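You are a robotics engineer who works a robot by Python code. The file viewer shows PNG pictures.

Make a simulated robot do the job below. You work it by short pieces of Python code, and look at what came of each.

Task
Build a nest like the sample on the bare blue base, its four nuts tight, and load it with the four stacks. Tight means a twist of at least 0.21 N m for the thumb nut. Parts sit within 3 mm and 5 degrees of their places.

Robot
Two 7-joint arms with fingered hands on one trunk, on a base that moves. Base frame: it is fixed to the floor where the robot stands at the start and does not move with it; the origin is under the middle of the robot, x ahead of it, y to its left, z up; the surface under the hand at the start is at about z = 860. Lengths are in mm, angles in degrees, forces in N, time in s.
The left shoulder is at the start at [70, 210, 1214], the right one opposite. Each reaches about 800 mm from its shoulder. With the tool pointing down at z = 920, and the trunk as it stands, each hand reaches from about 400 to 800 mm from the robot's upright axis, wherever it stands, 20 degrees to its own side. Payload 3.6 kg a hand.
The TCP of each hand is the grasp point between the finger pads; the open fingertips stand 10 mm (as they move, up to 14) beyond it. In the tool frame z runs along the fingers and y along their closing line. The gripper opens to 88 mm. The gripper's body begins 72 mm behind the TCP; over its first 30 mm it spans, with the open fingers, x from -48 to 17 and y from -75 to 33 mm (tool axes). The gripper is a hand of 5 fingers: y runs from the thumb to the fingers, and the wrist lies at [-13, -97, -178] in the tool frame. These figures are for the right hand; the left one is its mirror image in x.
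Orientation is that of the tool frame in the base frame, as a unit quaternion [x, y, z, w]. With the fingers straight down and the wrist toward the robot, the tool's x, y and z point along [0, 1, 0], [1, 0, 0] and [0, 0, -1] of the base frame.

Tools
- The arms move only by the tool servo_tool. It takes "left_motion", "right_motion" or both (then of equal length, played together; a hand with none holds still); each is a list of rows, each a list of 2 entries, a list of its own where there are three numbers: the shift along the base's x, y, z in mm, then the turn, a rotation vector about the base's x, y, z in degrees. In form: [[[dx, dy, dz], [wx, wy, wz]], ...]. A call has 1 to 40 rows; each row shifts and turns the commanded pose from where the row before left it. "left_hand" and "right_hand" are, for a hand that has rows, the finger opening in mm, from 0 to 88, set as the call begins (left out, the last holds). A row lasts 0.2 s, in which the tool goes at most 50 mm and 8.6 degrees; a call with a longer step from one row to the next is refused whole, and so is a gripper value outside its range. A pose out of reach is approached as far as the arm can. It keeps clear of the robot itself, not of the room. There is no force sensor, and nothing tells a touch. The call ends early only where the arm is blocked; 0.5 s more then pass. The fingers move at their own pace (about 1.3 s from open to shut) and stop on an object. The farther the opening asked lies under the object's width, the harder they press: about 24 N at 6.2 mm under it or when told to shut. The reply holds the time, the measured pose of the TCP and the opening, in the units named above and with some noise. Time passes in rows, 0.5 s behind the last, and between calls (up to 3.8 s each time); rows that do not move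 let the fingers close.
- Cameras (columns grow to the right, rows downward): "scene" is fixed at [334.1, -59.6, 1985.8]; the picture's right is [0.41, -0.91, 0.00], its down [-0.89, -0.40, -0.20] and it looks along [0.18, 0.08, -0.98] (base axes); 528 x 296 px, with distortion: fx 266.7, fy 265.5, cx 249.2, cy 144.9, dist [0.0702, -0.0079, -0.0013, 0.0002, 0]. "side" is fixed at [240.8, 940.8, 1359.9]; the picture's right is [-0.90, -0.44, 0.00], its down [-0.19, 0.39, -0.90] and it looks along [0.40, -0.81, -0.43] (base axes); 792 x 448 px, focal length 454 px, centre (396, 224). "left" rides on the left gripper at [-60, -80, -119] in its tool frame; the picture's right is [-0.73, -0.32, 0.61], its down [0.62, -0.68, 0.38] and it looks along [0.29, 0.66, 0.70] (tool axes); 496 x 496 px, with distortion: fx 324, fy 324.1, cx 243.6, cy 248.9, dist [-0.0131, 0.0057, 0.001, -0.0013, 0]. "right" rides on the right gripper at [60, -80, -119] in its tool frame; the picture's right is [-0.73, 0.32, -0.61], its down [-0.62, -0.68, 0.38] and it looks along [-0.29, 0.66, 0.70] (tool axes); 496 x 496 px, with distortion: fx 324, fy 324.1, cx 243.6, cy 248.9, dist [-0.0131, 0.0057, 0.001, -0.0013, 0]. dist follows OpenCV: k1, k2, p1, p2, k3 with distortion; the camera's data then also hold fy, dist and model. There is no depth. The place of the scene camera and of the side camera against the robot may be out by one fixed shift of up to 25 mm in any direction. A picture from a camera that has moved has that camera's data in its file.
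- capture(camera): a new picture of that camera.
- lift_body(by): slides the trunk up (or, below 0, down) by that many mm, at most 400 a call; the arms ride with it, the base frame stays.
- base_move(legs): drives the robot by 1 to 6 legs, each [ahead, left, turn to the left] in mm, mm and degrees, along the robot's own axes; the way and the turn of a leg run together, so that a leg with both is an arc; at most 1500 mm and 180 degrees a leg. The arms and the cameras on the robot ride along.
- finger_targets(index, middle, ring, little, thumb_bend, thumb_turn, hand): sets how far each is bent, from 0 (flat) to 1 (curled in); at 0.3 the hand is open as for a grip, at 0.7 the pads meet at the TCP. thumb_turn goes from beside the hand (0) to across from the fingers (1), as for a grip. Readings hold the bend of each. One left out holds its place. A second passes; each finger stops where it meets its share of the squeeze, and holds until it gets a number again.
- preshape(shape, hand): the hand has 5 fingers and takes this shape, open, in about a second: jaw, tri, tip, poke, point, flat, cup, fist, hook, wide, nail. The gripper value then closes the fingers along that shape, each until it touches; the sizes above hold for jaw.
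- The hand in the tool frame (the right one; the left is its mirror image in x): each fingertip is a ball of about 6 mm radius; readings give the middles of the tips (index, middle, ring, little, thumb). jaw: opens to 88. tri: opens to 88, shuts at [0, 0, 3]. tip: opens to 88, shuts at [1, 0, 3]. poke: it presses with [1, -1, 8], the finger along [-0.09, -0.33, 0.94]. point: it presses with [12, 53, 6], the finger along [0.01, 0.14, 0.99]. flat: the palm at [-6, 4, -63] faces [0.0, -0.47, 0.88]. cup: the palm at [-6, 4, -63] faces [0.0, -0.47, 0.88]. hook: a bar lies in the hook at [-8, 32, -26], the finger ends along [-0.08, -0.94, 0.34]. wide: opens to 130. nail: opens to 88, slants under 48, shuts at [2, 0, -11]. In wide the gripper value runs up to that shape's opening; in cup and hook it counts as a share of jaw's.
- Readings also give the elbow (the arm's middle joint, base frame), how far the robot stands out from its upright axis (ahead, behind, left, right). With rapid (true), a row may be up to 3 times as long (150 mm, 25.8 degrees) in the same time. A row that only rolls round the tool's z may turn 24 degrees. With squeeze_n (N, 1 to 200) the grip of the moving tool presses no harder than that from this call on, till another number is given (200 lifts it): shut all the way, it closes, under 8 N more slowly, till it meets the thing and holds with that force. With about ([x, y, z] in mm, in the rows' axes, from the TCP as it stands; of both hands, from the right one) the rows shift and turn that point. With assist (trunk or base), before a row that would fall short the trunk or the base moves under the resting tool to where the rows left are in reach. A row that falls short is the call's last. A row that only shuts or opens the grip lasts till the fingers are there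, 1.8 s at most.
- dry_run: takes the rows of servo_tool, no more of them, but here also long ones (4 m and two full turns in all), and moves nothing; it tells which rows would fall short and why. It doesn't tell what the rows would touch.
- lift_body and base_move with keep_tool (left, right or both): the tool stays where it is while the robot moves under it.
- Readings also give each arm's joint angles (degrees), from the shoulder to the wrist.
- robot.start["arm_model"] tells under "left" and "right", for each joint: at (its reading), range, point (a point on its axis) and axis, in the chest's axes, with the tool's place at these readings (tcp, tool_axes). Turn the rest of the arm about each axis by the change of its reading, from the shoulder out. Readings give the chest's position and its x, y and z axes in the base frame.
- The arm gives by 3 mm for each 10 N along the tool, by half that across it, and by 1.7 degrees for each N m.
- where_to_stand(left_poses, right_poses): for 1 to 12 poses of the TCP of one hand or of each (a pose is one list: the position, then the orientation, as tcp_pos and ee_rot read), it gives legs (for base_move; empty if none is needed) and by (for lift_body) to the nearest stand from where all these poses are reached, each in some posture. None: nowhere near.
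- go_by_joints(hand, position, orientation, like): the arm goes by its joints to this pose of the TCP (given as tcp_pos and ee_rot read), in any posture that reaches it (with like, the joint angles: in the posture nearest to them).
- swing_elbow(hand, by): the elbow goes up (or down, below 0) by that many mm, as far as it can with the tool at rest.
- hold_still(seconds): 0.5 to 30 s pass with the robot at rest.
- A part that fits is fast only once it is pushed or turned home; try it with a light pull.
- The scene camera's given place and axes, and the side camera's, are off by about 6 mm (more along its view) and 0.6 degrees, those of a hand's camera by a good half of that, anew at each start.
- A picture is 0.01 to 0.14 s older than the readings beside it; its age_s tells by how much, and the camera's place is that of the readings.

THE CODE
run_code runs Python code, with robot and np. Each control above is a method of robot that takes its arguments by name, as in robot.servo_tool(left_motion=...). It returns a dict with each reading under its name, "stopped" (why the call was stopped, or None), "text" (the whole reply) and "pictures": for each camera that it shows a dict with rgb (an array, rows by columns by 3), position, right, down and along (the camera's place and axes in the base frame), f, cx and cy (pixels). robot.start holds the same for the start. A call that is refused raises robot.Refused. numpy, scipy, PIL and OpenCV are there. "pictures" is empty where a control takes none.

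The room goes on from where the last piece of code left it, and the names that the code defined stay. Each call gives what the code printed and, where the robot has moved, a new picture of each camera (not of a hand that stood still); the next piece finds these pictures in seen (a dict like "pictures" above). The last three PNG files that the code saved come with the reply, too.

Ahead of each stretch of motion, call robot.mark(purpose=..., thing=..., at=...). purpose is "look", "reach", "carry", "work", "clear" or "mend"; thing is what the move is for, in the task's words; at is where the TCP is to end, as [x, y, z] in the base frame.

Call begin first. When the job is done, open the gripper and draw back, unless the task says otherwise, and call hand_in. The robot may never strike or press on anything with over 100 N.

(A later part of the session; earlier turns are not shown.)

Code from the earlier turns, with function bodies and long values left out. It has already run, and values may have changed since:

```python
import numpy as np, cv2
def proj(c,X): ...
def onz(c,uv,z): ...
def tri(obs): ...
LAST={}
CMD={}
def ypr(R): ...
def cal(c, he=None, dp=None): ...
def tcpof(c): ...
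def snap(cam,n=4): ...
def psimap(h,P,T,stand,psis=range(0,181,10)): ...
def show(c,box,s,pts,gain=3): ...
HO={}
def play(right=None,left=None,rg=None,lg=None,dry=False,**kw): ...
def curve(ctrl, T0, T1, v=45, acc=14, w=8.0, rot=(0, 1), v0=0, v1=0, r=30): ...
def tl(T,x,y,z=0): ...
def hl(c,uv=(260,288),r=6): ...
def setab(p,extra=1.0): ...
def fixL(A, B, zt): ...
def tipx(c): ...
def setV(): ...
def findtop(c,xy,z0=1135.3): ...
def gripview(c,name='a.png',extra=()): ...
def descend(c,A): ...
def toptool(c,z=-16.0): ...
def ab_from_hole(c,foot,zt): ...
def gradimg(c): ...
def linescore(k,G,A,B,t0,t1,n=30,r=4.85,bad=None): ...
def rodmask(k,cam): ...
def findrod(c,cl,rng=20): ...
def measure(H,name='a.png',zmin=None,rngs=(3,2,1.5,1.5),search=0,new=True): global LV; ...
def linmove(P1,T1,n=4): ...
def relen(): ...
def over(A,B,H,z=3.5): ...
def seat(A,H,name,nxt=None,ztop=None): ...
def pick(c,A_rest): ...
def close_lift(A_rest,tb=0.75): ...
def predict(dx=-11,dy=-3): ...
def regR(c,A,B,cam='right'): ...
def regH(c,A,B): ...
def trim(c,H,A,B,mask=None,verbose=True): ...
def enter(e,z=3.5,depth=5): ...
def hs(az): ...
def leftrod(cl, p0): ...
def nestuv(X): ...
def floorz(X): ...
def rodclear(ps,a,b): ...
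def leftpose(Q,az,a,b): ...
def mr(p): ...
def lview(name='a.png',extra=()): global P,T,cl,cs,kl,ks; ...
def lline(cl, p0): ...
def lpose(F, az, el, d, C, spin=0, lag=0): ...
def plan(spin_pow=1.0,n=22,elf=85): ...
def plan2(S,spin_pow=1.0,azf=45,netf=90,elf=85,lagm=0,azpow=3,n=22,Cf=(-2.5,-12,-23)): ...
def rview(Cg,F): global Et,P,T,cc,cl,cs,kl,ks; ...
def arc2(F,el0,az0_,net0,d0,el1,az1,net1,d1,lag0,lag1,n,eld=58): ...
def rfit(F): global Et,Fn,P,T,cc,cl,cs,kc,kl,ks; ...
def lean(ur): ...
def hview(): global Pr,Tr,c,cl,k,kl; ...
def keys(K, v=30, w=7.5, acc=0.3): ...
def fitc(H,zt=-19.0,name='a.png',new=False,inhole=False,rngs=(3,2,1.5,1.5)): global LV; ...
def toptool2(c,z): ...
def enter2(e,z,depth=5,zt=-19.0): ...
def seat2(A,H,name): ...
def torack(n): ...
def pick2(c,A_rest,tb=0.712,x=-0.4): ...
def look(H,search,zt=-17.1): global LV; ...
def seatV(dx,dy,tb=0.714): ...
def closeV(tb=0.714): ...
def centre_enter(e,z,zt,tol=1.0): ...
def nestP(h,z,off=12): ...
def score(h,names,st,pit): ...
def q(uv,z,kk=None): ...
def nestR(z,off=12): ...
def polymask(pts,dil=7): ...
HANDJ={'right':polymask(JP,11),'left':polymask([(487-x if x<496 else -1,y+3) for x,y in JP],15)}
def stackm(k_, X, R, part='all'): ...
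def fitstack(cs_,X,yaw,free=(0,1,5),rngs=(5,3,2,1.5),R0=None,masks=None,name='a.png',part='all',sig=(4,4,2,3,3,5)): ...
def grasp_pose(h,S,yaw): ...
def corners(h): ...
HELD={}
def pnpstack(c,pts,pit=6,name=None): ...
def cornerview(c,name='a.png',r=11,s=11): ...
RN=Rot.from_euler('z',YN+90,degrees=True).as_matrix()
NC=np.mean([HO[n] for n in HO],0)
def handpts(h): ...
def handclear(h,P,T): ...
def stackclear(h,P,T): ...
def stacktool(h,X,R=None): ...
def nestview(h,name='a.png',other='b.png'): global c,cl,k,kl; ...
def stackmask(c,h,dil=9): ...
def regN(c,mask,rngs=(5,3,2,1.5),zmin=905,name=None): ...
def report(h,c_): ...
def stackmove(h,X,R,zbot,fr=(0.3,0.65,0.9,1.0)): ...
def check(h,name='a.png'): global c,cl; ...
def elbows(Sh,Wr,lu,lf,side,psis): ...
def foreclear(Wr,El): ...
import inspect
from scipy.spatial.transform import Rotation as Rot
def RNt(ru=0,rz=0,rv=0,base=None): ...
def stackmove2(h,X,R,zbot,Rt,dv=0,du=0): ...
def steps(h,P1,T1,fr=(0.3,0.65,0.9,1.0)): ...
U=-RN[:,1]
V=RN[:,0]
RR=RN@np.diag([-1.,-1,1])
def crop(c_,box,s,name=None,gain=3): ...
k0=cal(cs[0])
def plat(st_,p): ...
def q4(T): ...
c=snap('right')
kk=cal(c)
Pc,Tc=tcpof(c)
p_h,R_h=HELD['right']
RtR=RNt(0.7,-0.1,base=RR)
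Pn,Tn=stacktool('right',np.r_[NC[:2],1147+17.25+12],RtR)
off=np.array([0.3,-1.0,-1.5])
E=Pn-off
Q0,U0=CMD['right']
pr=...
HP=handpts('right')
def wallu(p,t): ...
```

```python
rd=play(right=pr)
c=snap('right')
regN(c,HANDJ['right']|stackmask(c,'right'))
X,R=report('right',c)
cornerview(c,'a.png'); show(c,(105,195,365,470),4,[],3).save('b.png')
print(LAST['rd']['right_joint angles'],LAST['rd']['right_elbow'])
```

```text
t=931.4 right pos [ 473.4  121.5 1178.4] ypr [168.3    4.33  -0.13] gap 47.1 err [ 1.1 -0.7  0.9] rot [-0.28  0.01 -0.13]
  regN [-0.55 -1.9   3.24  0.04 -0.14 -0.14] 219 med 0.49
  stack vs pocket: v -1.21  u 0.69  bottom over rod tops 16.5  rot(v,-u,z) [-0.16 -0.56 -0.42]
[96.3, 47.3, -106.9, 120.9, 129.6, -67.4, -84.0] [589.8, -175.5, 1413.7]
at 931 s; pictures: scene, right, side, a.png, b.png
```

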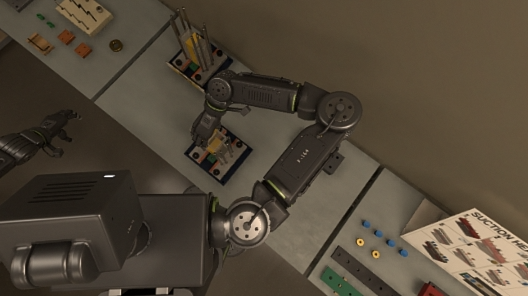

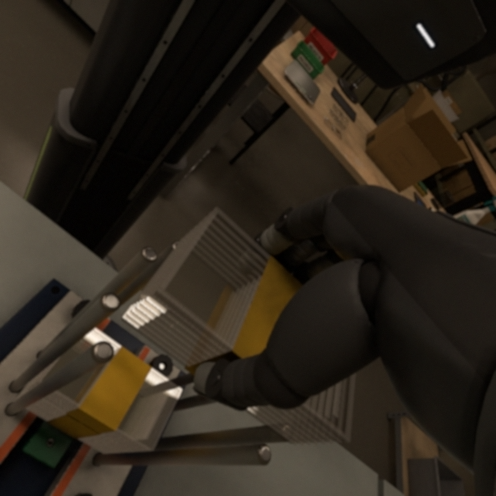

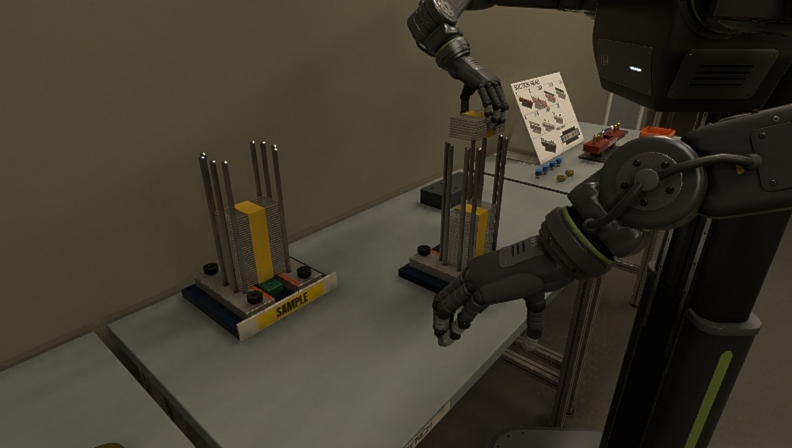

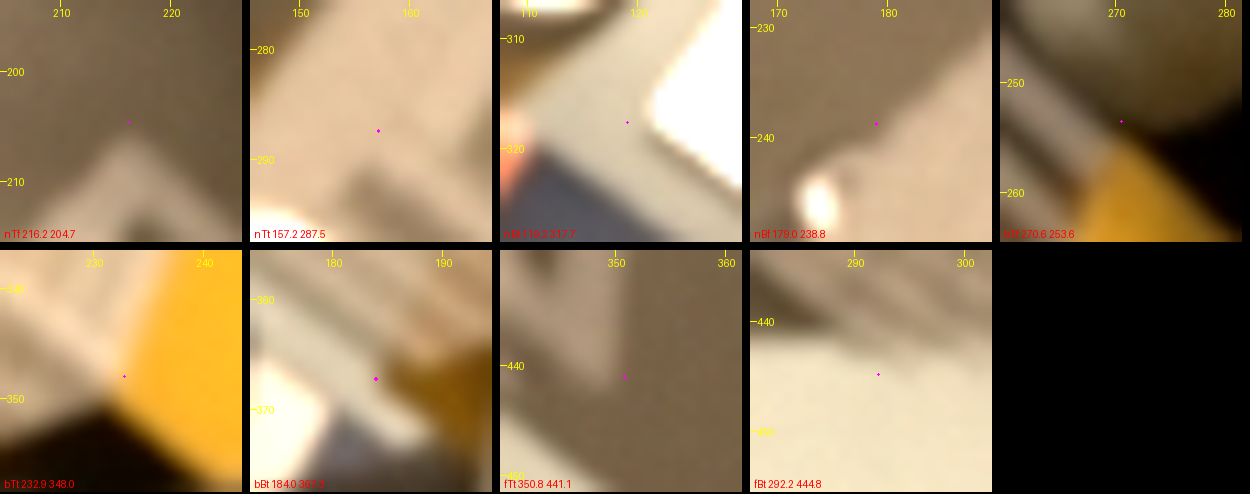

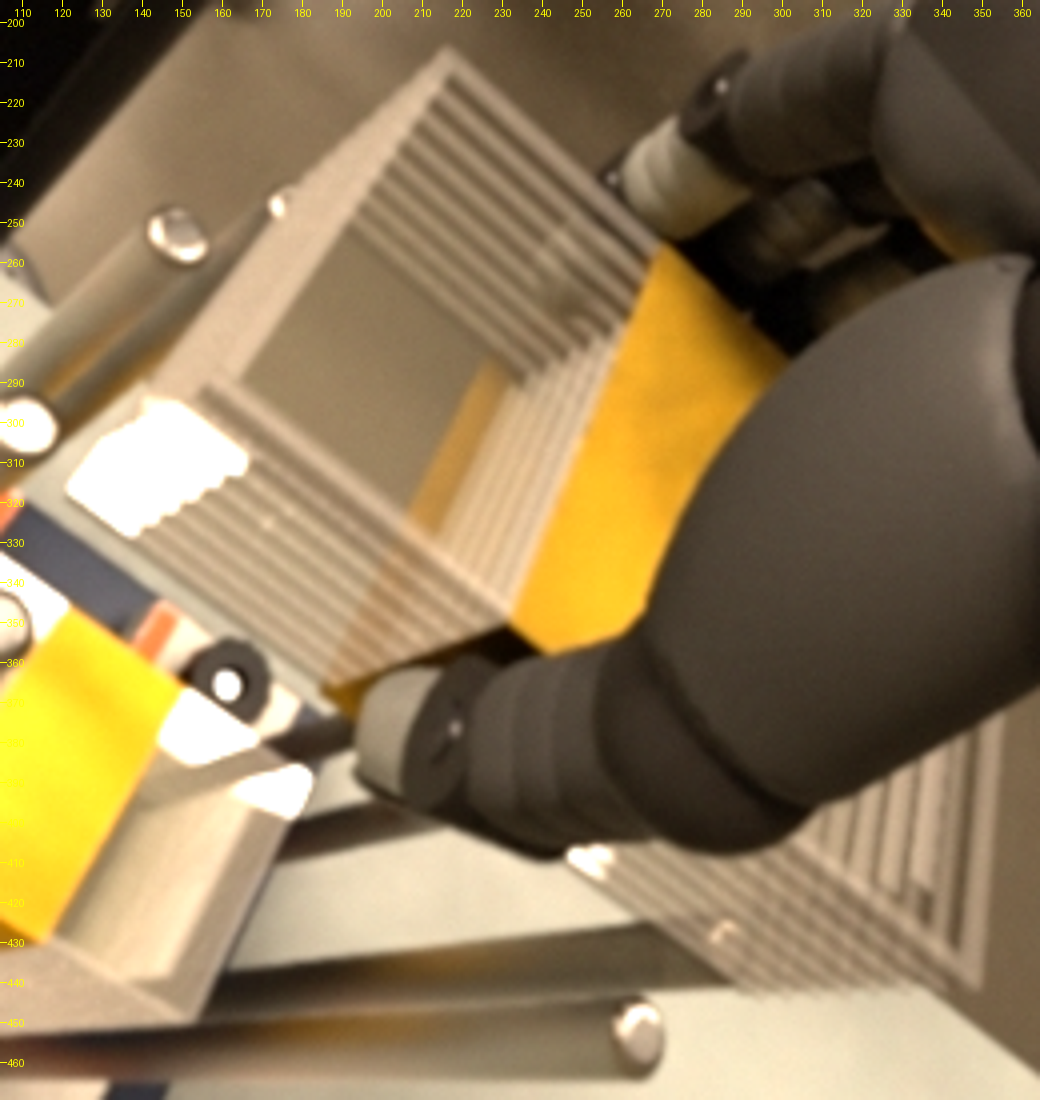

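```python
pnpstack(c,dict(nTf=(216.3,205.3),nTt=(156.5,288.3),nBt=(120.0,317.7),bTf=(270.2,254.5),bTt=(232.0,350.0),bBt=(184.3,366.5),fTt=(350.0,442.8),fBt=(293.5,444.3)))
X,R=check('right')
kk=cal(c)
def rodtops(c_):
    k_=cal(c_)
    return {n:proj(k_,np.r_[np.array(v)[:2],1147.]).round(1).tolist() for n,v in HO.items()}
print(rodtops(c))
show(c,(0,230,290,496),4,list(rodtops(c).values()),2.2).save('b.png')
```

```text
in tool [-10.44  -1.5   -0.07] rot [-2.62  0.76 -3.06] res 1.0 0.55 | world [ 476.6  129.8 1180.5] yaw 165.06 tilt [ 0.59 -1.23]
  regN [-0.51 -1.95  3.39  0.05 -0.12 -0.13] 226 med 0.47
  stack vs pocket: v -0.81  u 0.56  bottom over rod tops 16.4  rot(v,-u,z) [ 0.9  -1.05 -0.62]
{'Rnc': [177.8, 250.2], 'Rne': [148.1, 256.3], 'Rfe': [109.9, 303.7], 'Rfc': [107.6, 347.7], 'Lfc': [261.2, 454.1], 'Lfe': [282.9, 431.6], 'Lne': [294.9, 376.4], 'Lnc': [288.7, 344.5]}
at 931 s; pictures: a.png, b.png
```

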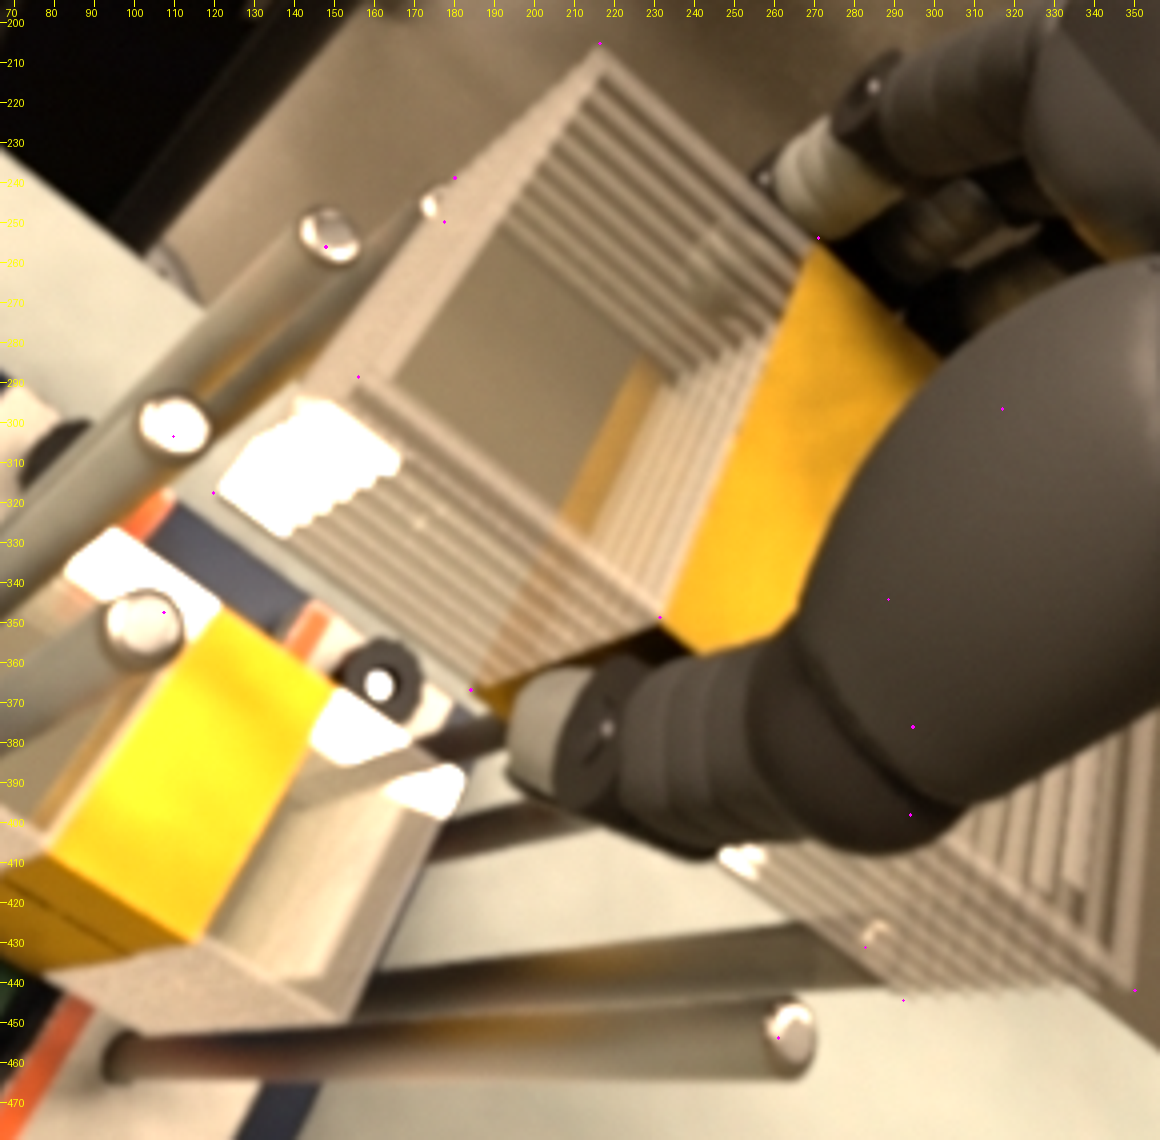

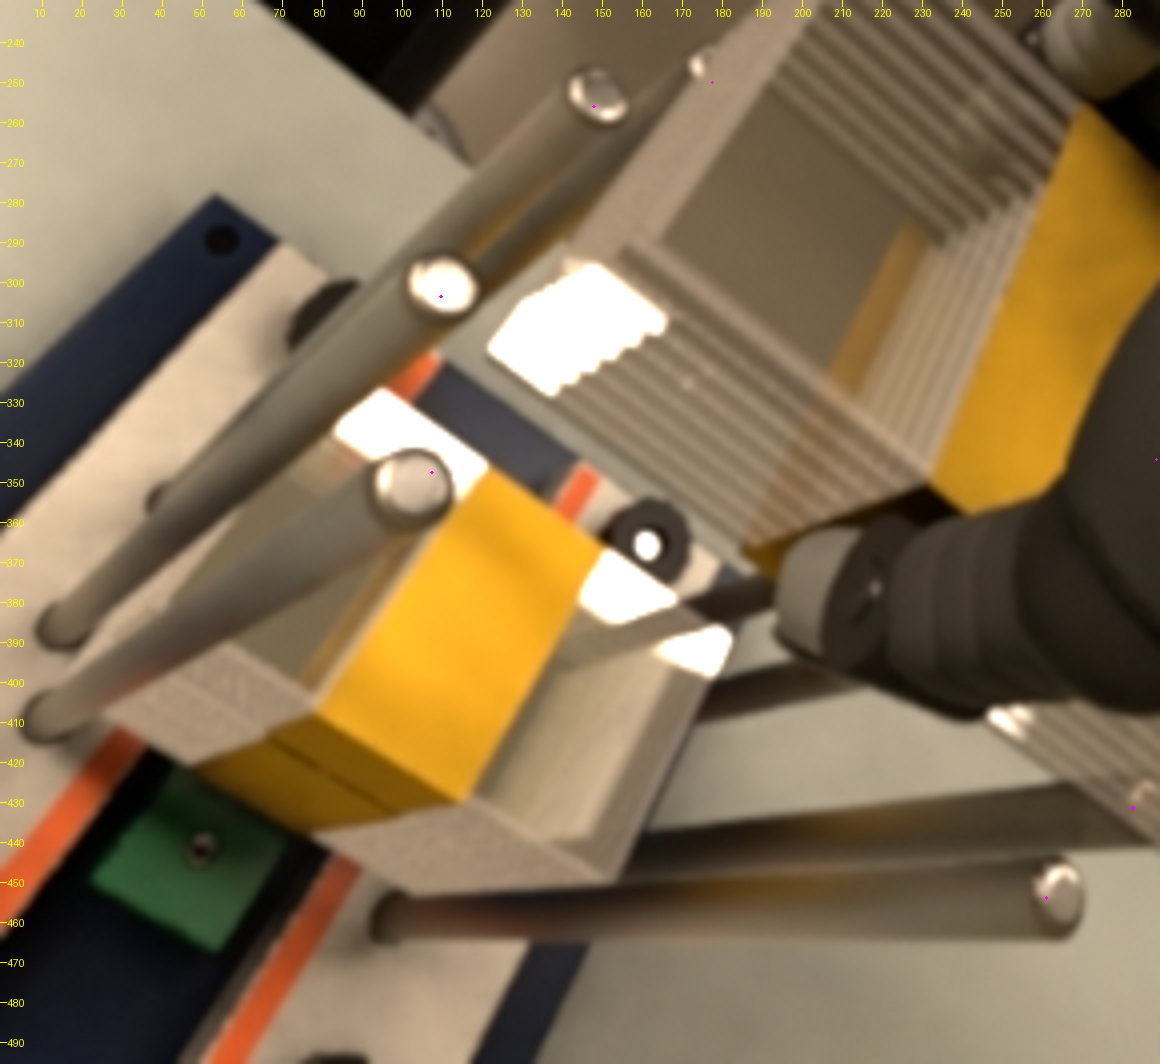

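```python
c1=snap('side',8)
rt=rodtops(c1); print(rt)
show(c1,(435,105,520,165),14,list(rt.values()),2.5).save('a.png')
print({n:np.round(v,1).tolist() for n,v in HO.items()})
c0=snap('scene',8); rt0=rodtops(c0); print(rt0)
show(c0,(180,110,255,175),14,list(rt0.values()),2.5).save('b.png')
```

```text
{'Rnc': [505.6, 137.3], 'Rne': [500.6, 134.6], 'Rfe': [485.1, 131.7], 'Rfc': [474.9, 131.4], 'Lfc': [447.3, 141.3], 'Lfe': [451.4, 144.2], 'Lne': [467.6, 147.7], 'Lnc': [479.1, 148.1]}
{'Rnc': [431.9, 92.5, 897.8], 'Rne': [445.3, 77.8, 897.8], 'Rfe': [478.2, 69.4, 897.8], 'Rfc': [497.0, 75.9, 897.8], 'Lfc': [520.6, 168.7, 897.8], 'Lfe': [507.3, 183.5, 897.8], 'Lne': [474.3, 191.8, 897.8], 'Lnc': [455.5, 185.3, 897.8]}
{'Rnc': [214.4, 153.5], 'Rne': [220.3, 151.6], 'Rfe': [227.0, 143.6], 'Rfc': [227.6, 137.7], 'Lfc': [205.2, 120.2], 'Lfe': [199.4, 121.9], 'Lne': [192.6, 129.7], 'Lnc': [191.8, 135.5]}
at 931 s; pictures: a.png, b.png
```

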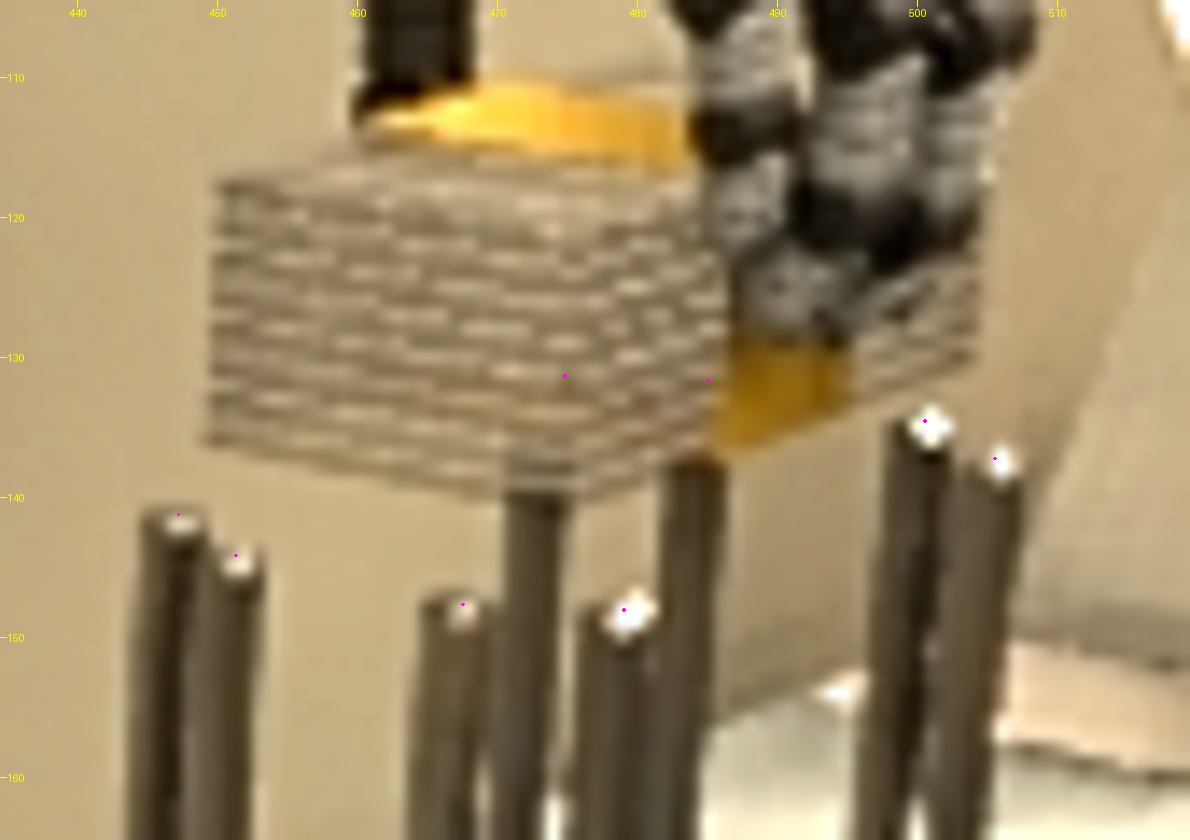

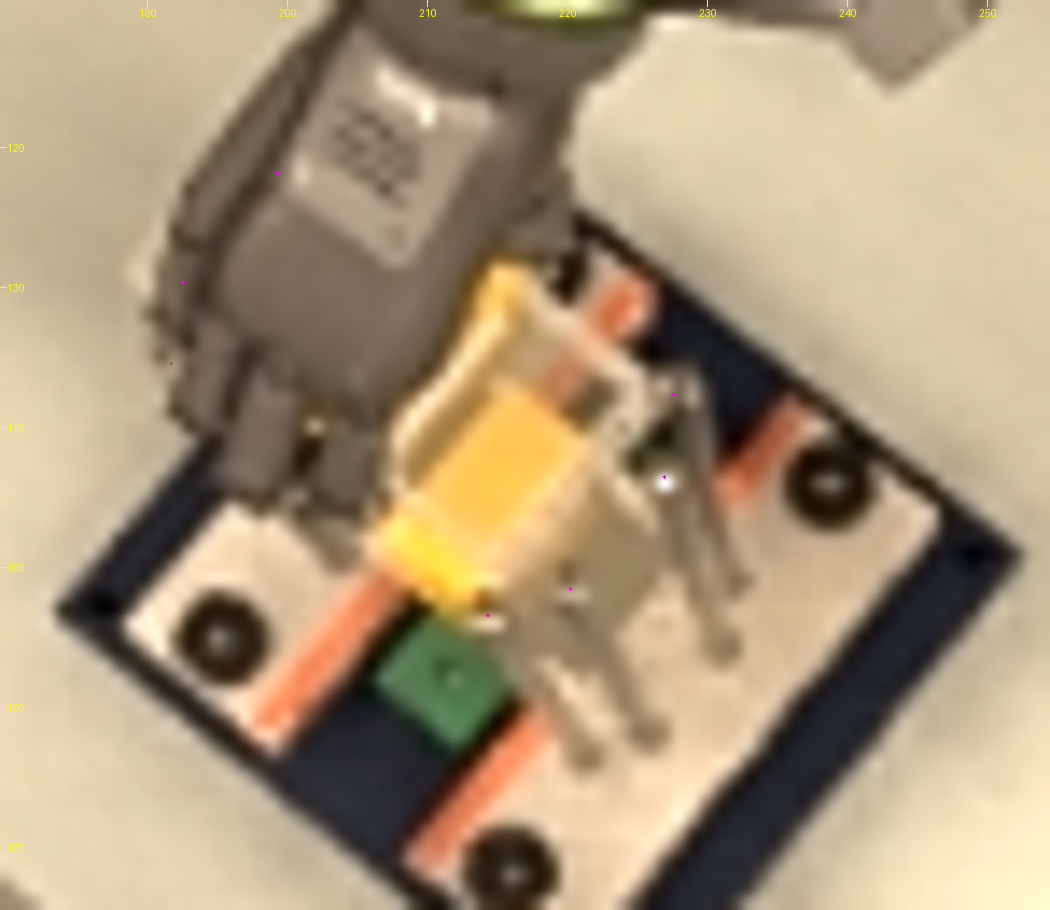

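```python
HO_all=dict(HO)
def check2(h='right',name='a.png'):
    HO.pop('Rfc',None)
    try: out=check(h,name)
    finally:
        HO.clear(); HO.update(HO_all)
    return out
X,R=check2()
print(rodtops(c))
kk=cal(c); k0=cal(c0)
for n,(ur,us) in dict(Rfc=((103,350.5),(228,136.6)),Rfe=((110.2,300.7),(226.9,143.8)),Rne=((149,253),(220.3,151.9))).items():
    p_t,res=tri([kk,k0],[ur,us]); print(n,p_t.round(1),res,'lean u,v',((p_t-HO[n])@U).round(1),((p_t-HO[n])@V).round(1), 'at z=1147:',(onz(kk,ur,1147)-HO[n])[:2].round(1))
```

```text
Traceback (most recent call last):
  File "code413", line 8, in <module>
    X,R=check2()
        ~~~~~~^^
  File "code413", line 4, in check2
    try: out=check(h,name)
             ~~~~~^^^^^^^^
  File "code366", line 10, in check
    regN(me,HANDJ[h]|stackmask(me,h)); X,R=report(h,me); kk=cal(me); CN=corners(h)
    ~~~~^^^^^^^^^^^^^^^^^^^^^^^^^^^^^
  File "code365", line 23, in regN
    if i!=j: ok&=~polys[i][q_[:,1],q_[:,0]] | ((dist[i]>dist[j]) & (X[:,2]>1135))
                  ~~~~~^^^
IndexError: list index out of range
at 931 s; pictures: none, as the robot has not moved
```

```python
import cv2
print(list(HO))
def rodmask(c_,n,th=40):
    k_=cal(c_); m=np.zeros((496,496),np.uint8); P_=np.array(HO[n],float)
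    zs=np.linspace(898,1147,26); pts=[]
    for z_ in zs:
        Xw=np.r_[P_[:2],z_]; dep=(Xw-k_['position'])@k_['along']
        if dep>25:
            u_=proj(k_,Xw)
            if np.all(np.abs(u_)<900): cv2.circle(m,(int(u_[0]),int(u_[1])),int(324*8/dep+3),1,-1); pts.append(u_)
    for p_,q_ in zip(pts,pts[1:]): cv2.line(m,tuple(int(t) for t in p_),tuple(int(t) for t in q_),1,14)
    return m>0
def check2(name='a.png'):
    global c
    c=snap('right')
    regN(c,HANDJ['right']|stackmask(c,'right')|rodmask(c,'Rfc'))
    X,R=report('right',c); k_=cal(c); CN=corners('right')
    pts=[proj(k_,X+R@np.array(v)) for v in CN.values()]+[proj(k_,np.r_[np.array(v)[:2],1147.]) for v in HO.values()]
    show(c,(70,190,360,480),4,pts,3).save(name)
    return X,R
X,R=check2()
print(rodtops(c))
kk=cal(c); k0=cal(c0)
for n,(ur,us) in dict(Rfc=((103,350.5),(228,136.6)),Rfe=((110.2,300.7),(226.9,143.8)),Rne=((149,253),(220.3,151.9))).items():
    p_t,res=tri([kk,k0],[ur,us]); print(n,p_t.round(1),res,'lean u,v',((p_t-HO[n])@U).round(1),((p_t-HO[n])@V).round(1), 'at z=1147:',(onz(kk,ur,1147)-HO[n])[:2].round(1))
```

```text
['Rnc', 'Rne', 'Rfe', 'Rfc', 'Lfc', 'Lfe', 'Lne', 'Lnc']
  regN [-0.38 -1.76  3.13 -0.03 -0.02 -0.41] 144 med 0.59
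  stack vs pocket: v -0.61  u 0.69  bottom over rod tops 16.1  rot(v,-u,z) [ 0.98 -0.94 -0.9 ]
{'Rnc': [177.4, 249.9], 'Rne': [147.7, 256.2], 'Rfe': [109.7, 303.8], 'Rfc': [107.6, 347.9], 'Lfc': [262.0, 453.5], 'Lfe': [283.5, 430.8], 'Lne': [295.2, 375.5], 'Lnc': [288.9, 343.7]}
Traceback (most recent call last):
  File "code414", line 25, in <module>
    p_t,res=tri([kk,k0],[ur,us]); print(n,p_t.round(1),res,'lean u,v',((p_t-HO[n])@U).round(1),((p_t-HO[n])@V).round(1), 'at z=1147:',(onz(kk,ur,1147)-HO[n])[:2].round(1))
            ~~~^^^^^^^^^^^^^^^^^
TypeError: tri() takes 1 positional argument but 2 were given
at 931 s; pictures: a.png
```

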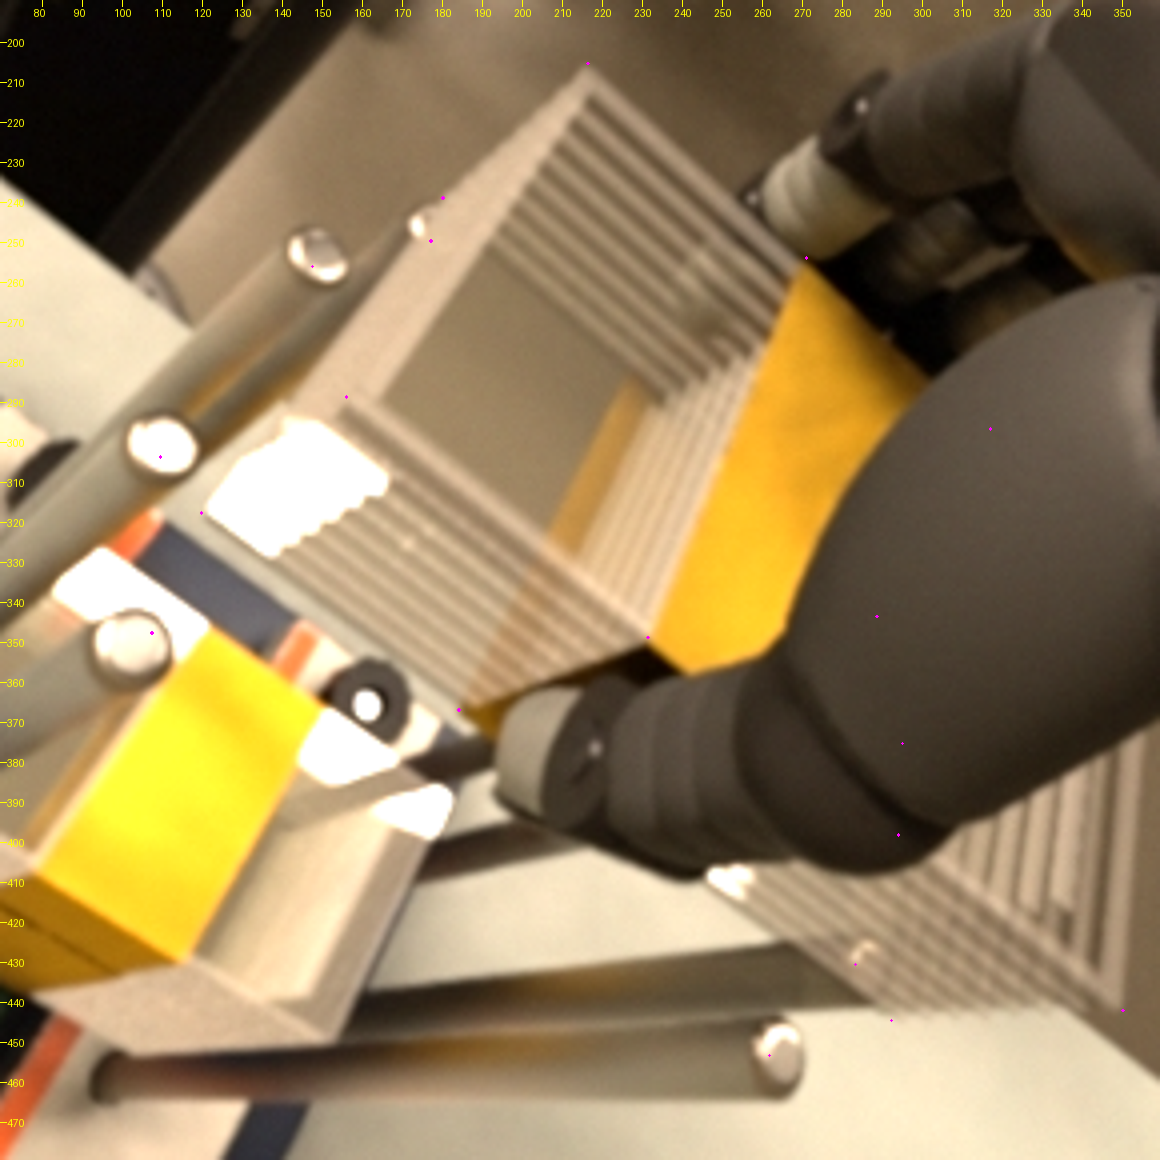

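```python
from scipy.optimize import least_squares
def rawk(c_):
    return cal(c_)
def manual(c_,obs):
    k_=cal(c_); P_,T_=tcpof(c_)
    Xs=np.array([np.r_[np.array(HO[n])[:2],z] for n,z,u in obs]); Us=np.array([u for n,z,u in obs],float)
    def tf(p,Xw):  # world as seen if the camera were shifted by p[:3], turned by p[3:] about the TCP
        Rr=Rot.from_rotvec(np.radians(p[3:])).as_matrix()
        return (Xw-P_-p[:3])@Rr+P_
    f=lambda p:np.r_[(np.array([proj(k_,x) for x in tf(p,Xs)])-Us).ravel()/0.8,p[:3]/5,p[3:]/0.2]
    s=least_squares(f,np.zeros(6)); print('dp',s.x.round(2),'res',(s.fun[:-6]*0.8).round(1))
    return s.x
obs=[('Rne',1147,(149,253)),('Rfe',1147,(110.2,300.7)),('Lfc',1147,(264.3,453.5)),('Lfe',1147,(285.5,429.5)),('Rfe',897.8,(15,385.5)),('Rfc',897.8,(12.5,408.5)),('Lfc',897.8,(99,459))]
dp=manual(c,obs)
X2=X+dp[:3]; R2=Rot.from_rotvec(np.radians(dp[3:])).as_matrix()@R
e_=X2-np.r_[NC[:2],0]; print('v',e_@V,'u',e_@U,'bottom over',X2[2]-17.25-1147, np.degrees(Rot.from_matrix(R2@RR.T).as_rotvec())@RN)
k1=cal(c1)
pts=[proj(k1,X2+R2@np.array([sx*52.5,sy*27,sz*17.25])) for sx in(-1,1) for sy in(-1,1) for sz in(-1,1)]
show(c1,(435,105,520,165),14,pts+list(rodtops(c1).values()),2.5).save('a.png')
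p_t,res=tri([(cal(c),(103,350.5)),(k0,(228,136.6))]); print(p_t,res)
```

```text
dp [ 0.12  0.87 -2.71 -0.11 -0.08  0.08] res [-0.2  0.1  0.1  0.1  0.  -0.7  0.5  0.4  0.8  0.4 -0.5  0.4 -1.  -0.8]
v 0.2639873869467215 u 0.5883966063136844 bottom over 13.363628570680248 [ 0.87 -0.86 -0.82]
[ 500.07   74.65 1151.09] [2.650958205202913, 0.3378930563143983]
at 931 s; pictures: a.png
```

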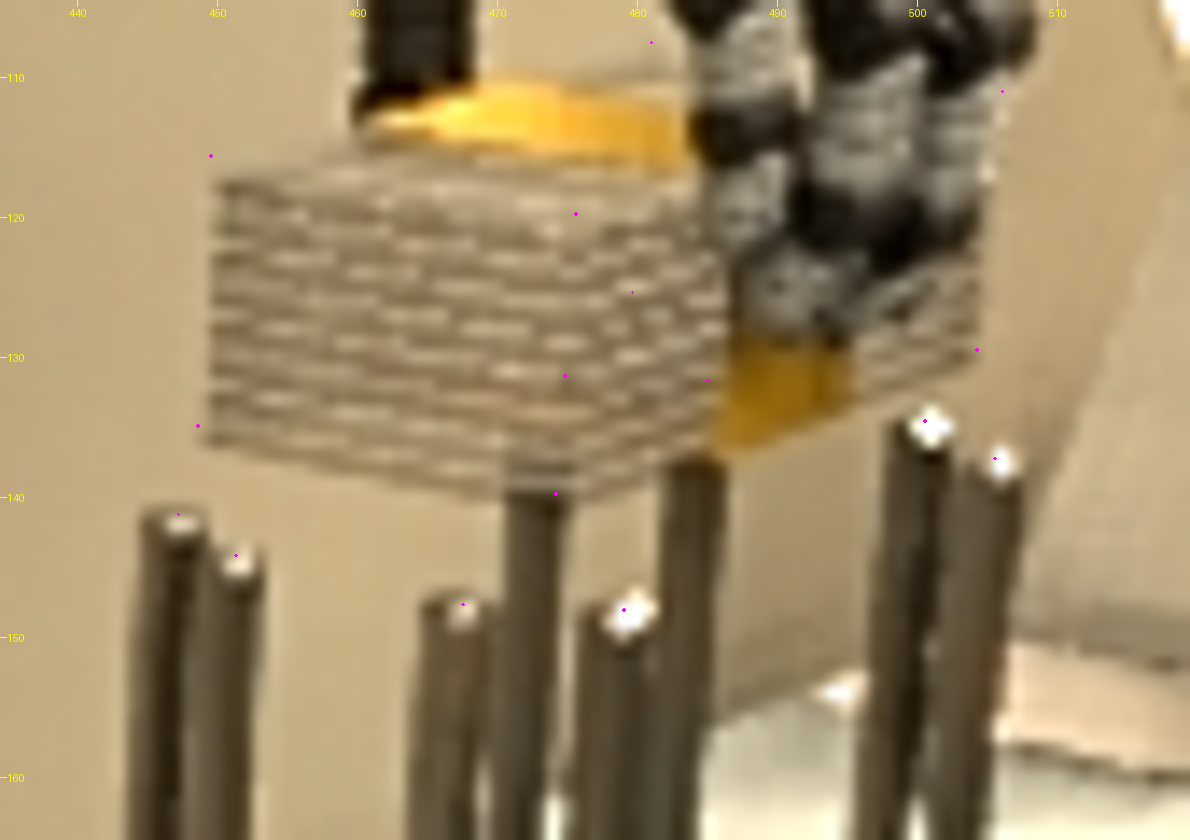

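```python
def move3(X2,R2,Pm,zbot,Rt,dv=0,du=0):
    P0,T0=CMD['right']; dR=Rt@R2.T
    Xt=np.r_[NC[:2],zbot+17.25]+V*dv+U*du
    return P0+(Xt+dR@(Pm-X2)-Pm), dR@T0
RtR=RNt(1.0,-0.15,0.2,base=RR)
Pm=tcpof(c)[0]+dp[:3]
P1,T1=move3(X2,R2,Pm,1151.,RtR,dv=-0.3,du=0.2)
print(P1-CMD['right'][0],ypr(T1))
Pd,Td=stacktool('right',np.r_[NC[:2],1006+17.25]-0.3*V,RtR); print(handclear('right',Pd,Td),stackclear('right',Pd,Td))
rd=play(right=steps('right',P1,T1))
X,R=check2()
show(c,(0,230,290,496),4,list(rodtops(c).values()),2.2).save('b.png')
```

```text
[-0.4  -0.49 -9.4 ] [169.1    3.69  -0.51]
(np.float64(4.7), 'Lfc', [-40.0, -28.0, -95.0]) 0.8
t=932.7 right pos [ 472.7  121.  1165.7] ypr [168.77   4.11  -0.41] gap 47.1 err [ 0.8 -0.7 -2.4] rot [-0.02  0.43 -0.32]
  regN [ 0.35 -1.84  0.78  0.01 -0.05 -1.01] 134 med 0.54
  stack vs pocket: v -1.43  u -0.58  bottom over rod tops 3.7  rot(v,-u,z) [ 0.64 -1.18 -0.88]
at 933 s; pictures: scene, right, side, a.png, b.png
```

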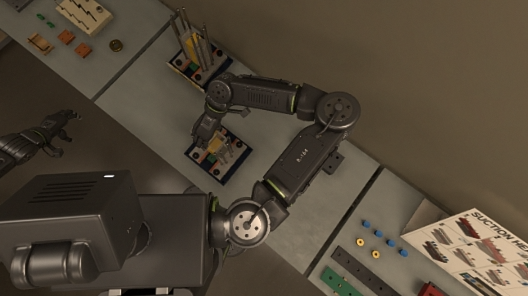

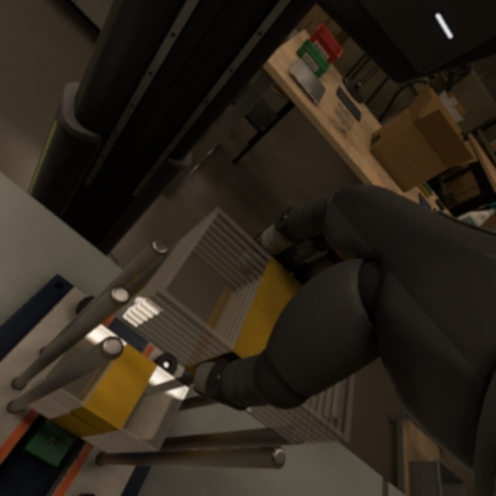

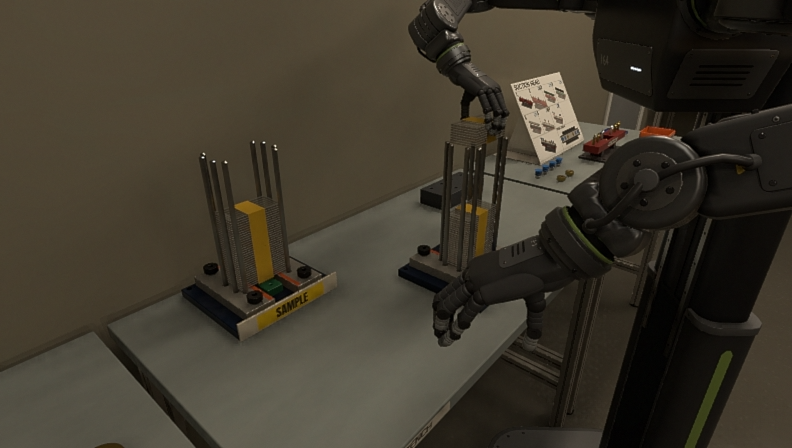

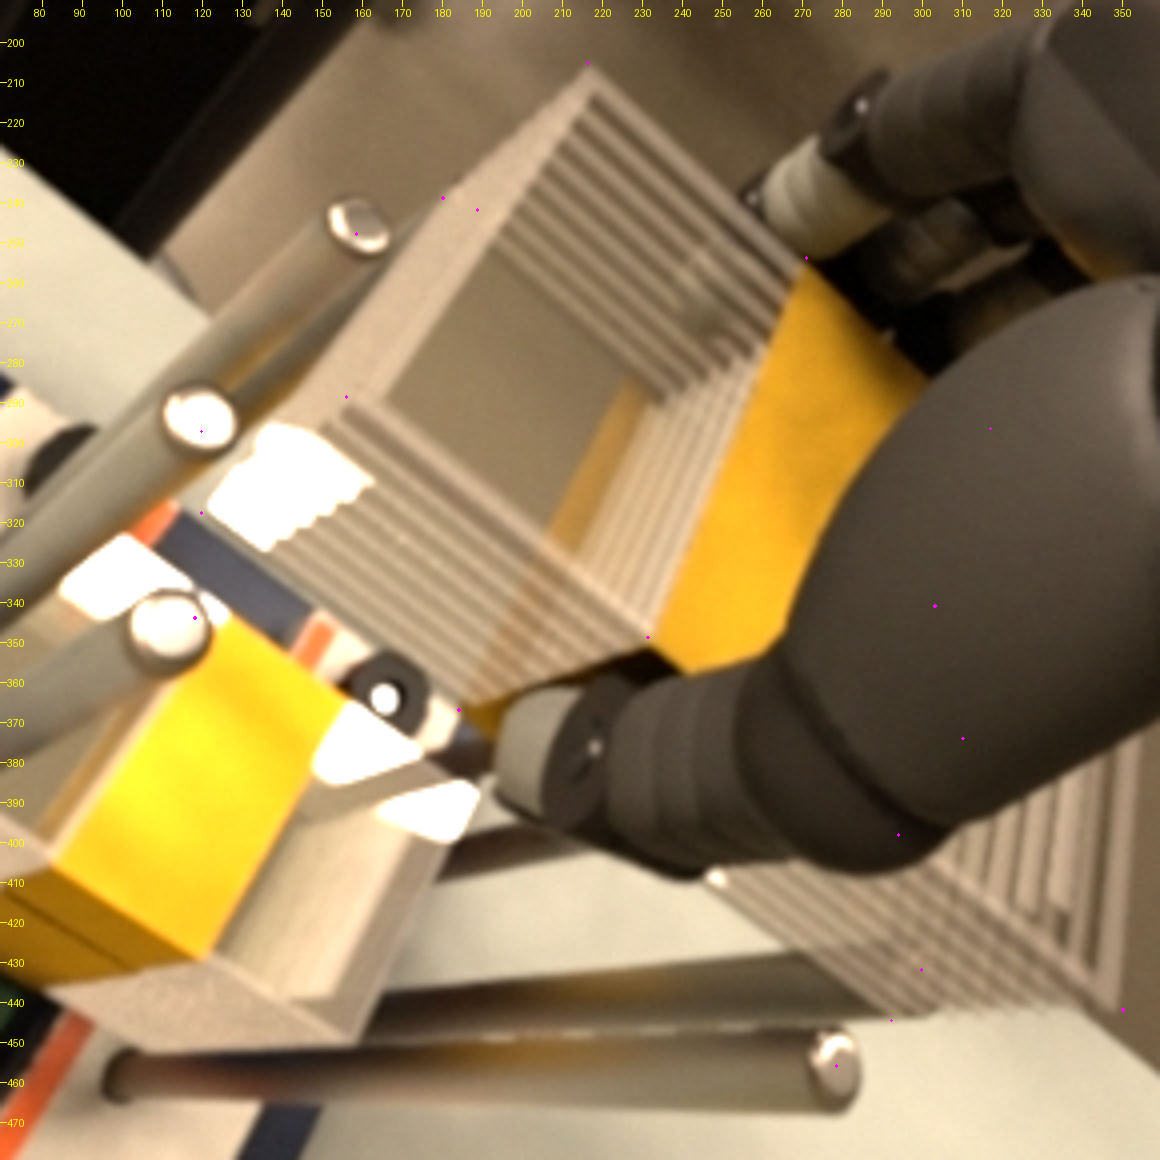

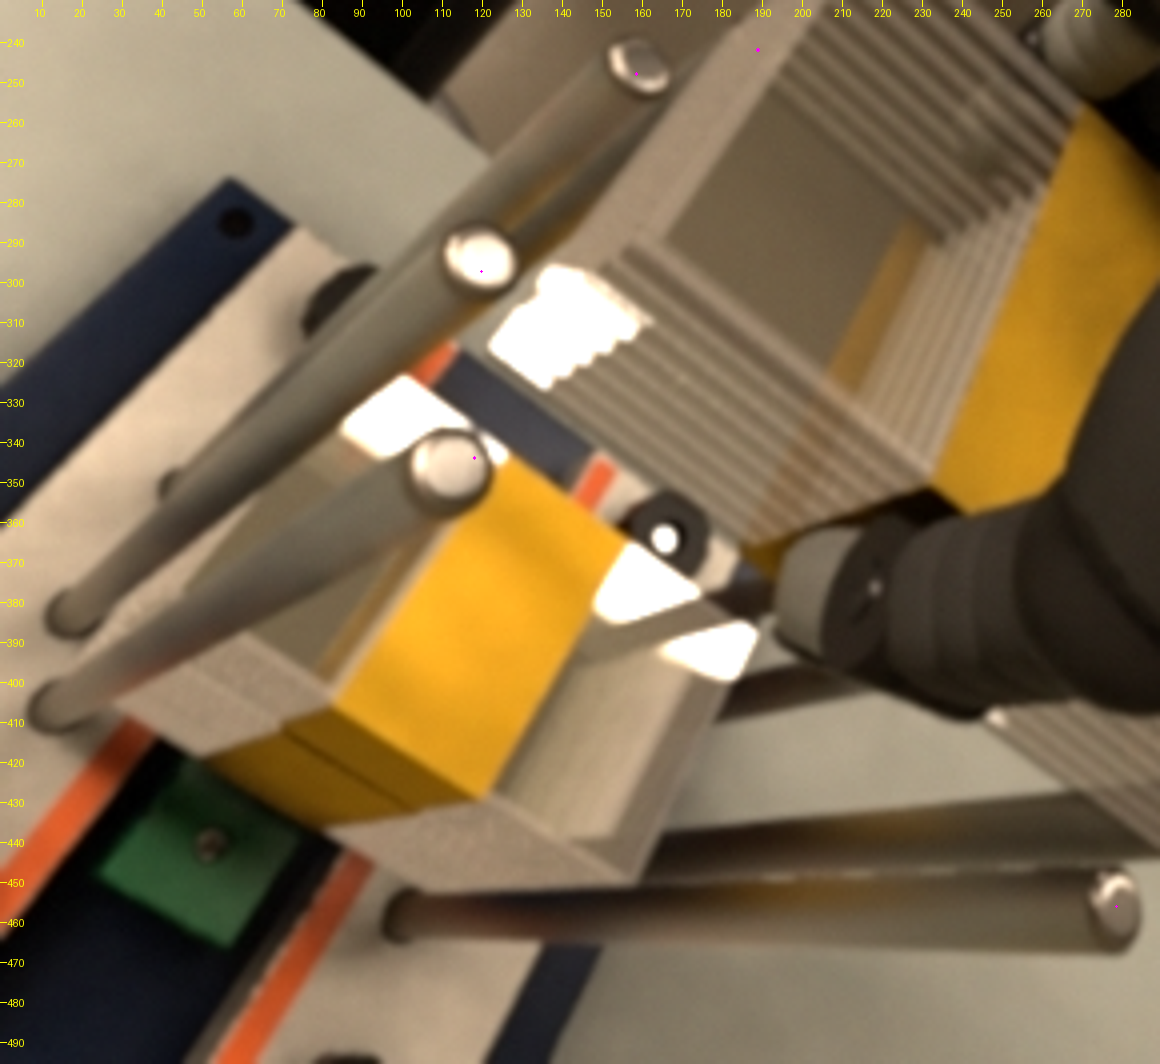

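```python
obs=[('Rne',1147,(159.2,245.2)),('Rfe',1147,(119.5,294)),('Lfc',1147,(278.3,456.3)),('Rfe',897.8,(17.5,383)),('Rfc',897.8,(14.3,406)),('Lfc',897.8,(102,458))]
def fix(obs):
    dp=manual(c,obs); P_,T_=tcpof(c); p_h,R_h=HELD['right']
    Rr=Rot.from_rotvec(np.radians(dp[3:])).as_matrix()
    Pm=P_+dp[:3]; X2=Pm+Rr@T_@p_h; R2=Rr@T_@R_h
    e_=X2-np.r_[NC[:2],0]; print('v %.2f u %.2f bottom over %.1f'%(e_@V,e_@U,X2[2]-17.25-1147),(np.degrees(Rot.from_matrix(R2@RR.T).as_rotvec())@RN).round(2))
    return Pm,X2,R2
Pm,X2,R2=fix(obs)
c=snap('right'); Pm,X2,R2=fix(obs)
c1=snap('side',8); k1=cal(c1)
pts=[proj(k1,X2+R2@np.array([sx*52.5,sy*27,sz*17.25])) for sx in(-1,1) for sy in(-1,1) for sz in(-1,1)]
show(c1,(435,105,520,165),14,pts+list(rodtops(c1).values()),2.5).save('a.png')
```

```text
dp [ 0.19  1.06 -1.53 -0.1  -0.12  0.25] res [-0.4  0.2 -0.1  0.5  0.9 -0.7  0.4  0.  -0.4  0.5 -0.7 -0.6]
v -0.34 u -0.70 bottom over 2.1 [ 0.5  -1.11 -0.62]
dp [ 0.65 -0.86 -0.4  -0.15 -0.1  -0.18] res [ 0.2  0.1  0.2 -0.3 -0.1  0.1  0.8 -0.1 -0.2  0.3 -1.2  0.2]
v -0.39 u -0.68 bottom over 2.5 [ 0.56 -1.03 -0.04]
at 933 s; pictures: a.png
```

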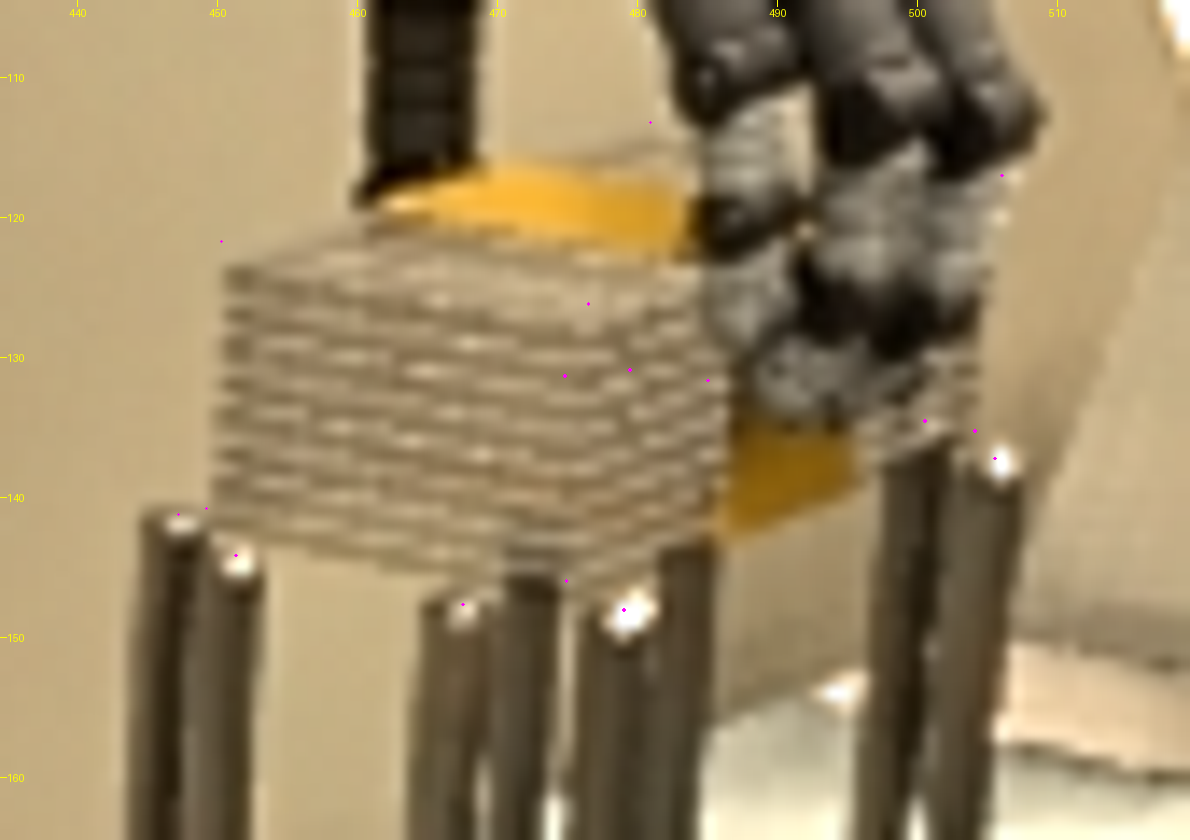

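```python
P0,T0=CMD['right']
P1=P0+U*1.1+V*0.2
rd=play(right=[(P1,T0),(P1+[0,0,-2],T0),(P1+[0,0,-6],T0),(P1+[0,0,-11],T0),(P1+[0,0,-14],T0)])
X,R=check2()
```

```text
t=934.1 right pos [ 473.   120.1 1152.2] ypr [168.7    3.88  -0.51] gap 47.1 err [-0.  -1.5 -1.9] rot [ 0.04  0.18 -0.4 ]
  regN [ 0.52 -2.57  0.83  0.18 -0.   -0.61] 119 med 0.44
  stack vs pocket: v -2.15  u 1.32  bottom over rod tops -10.4  rot(v,-u,z) [ 0.51 -1.33 -0.43]
at 934 s; pictures: scene, right, side, a.png
```

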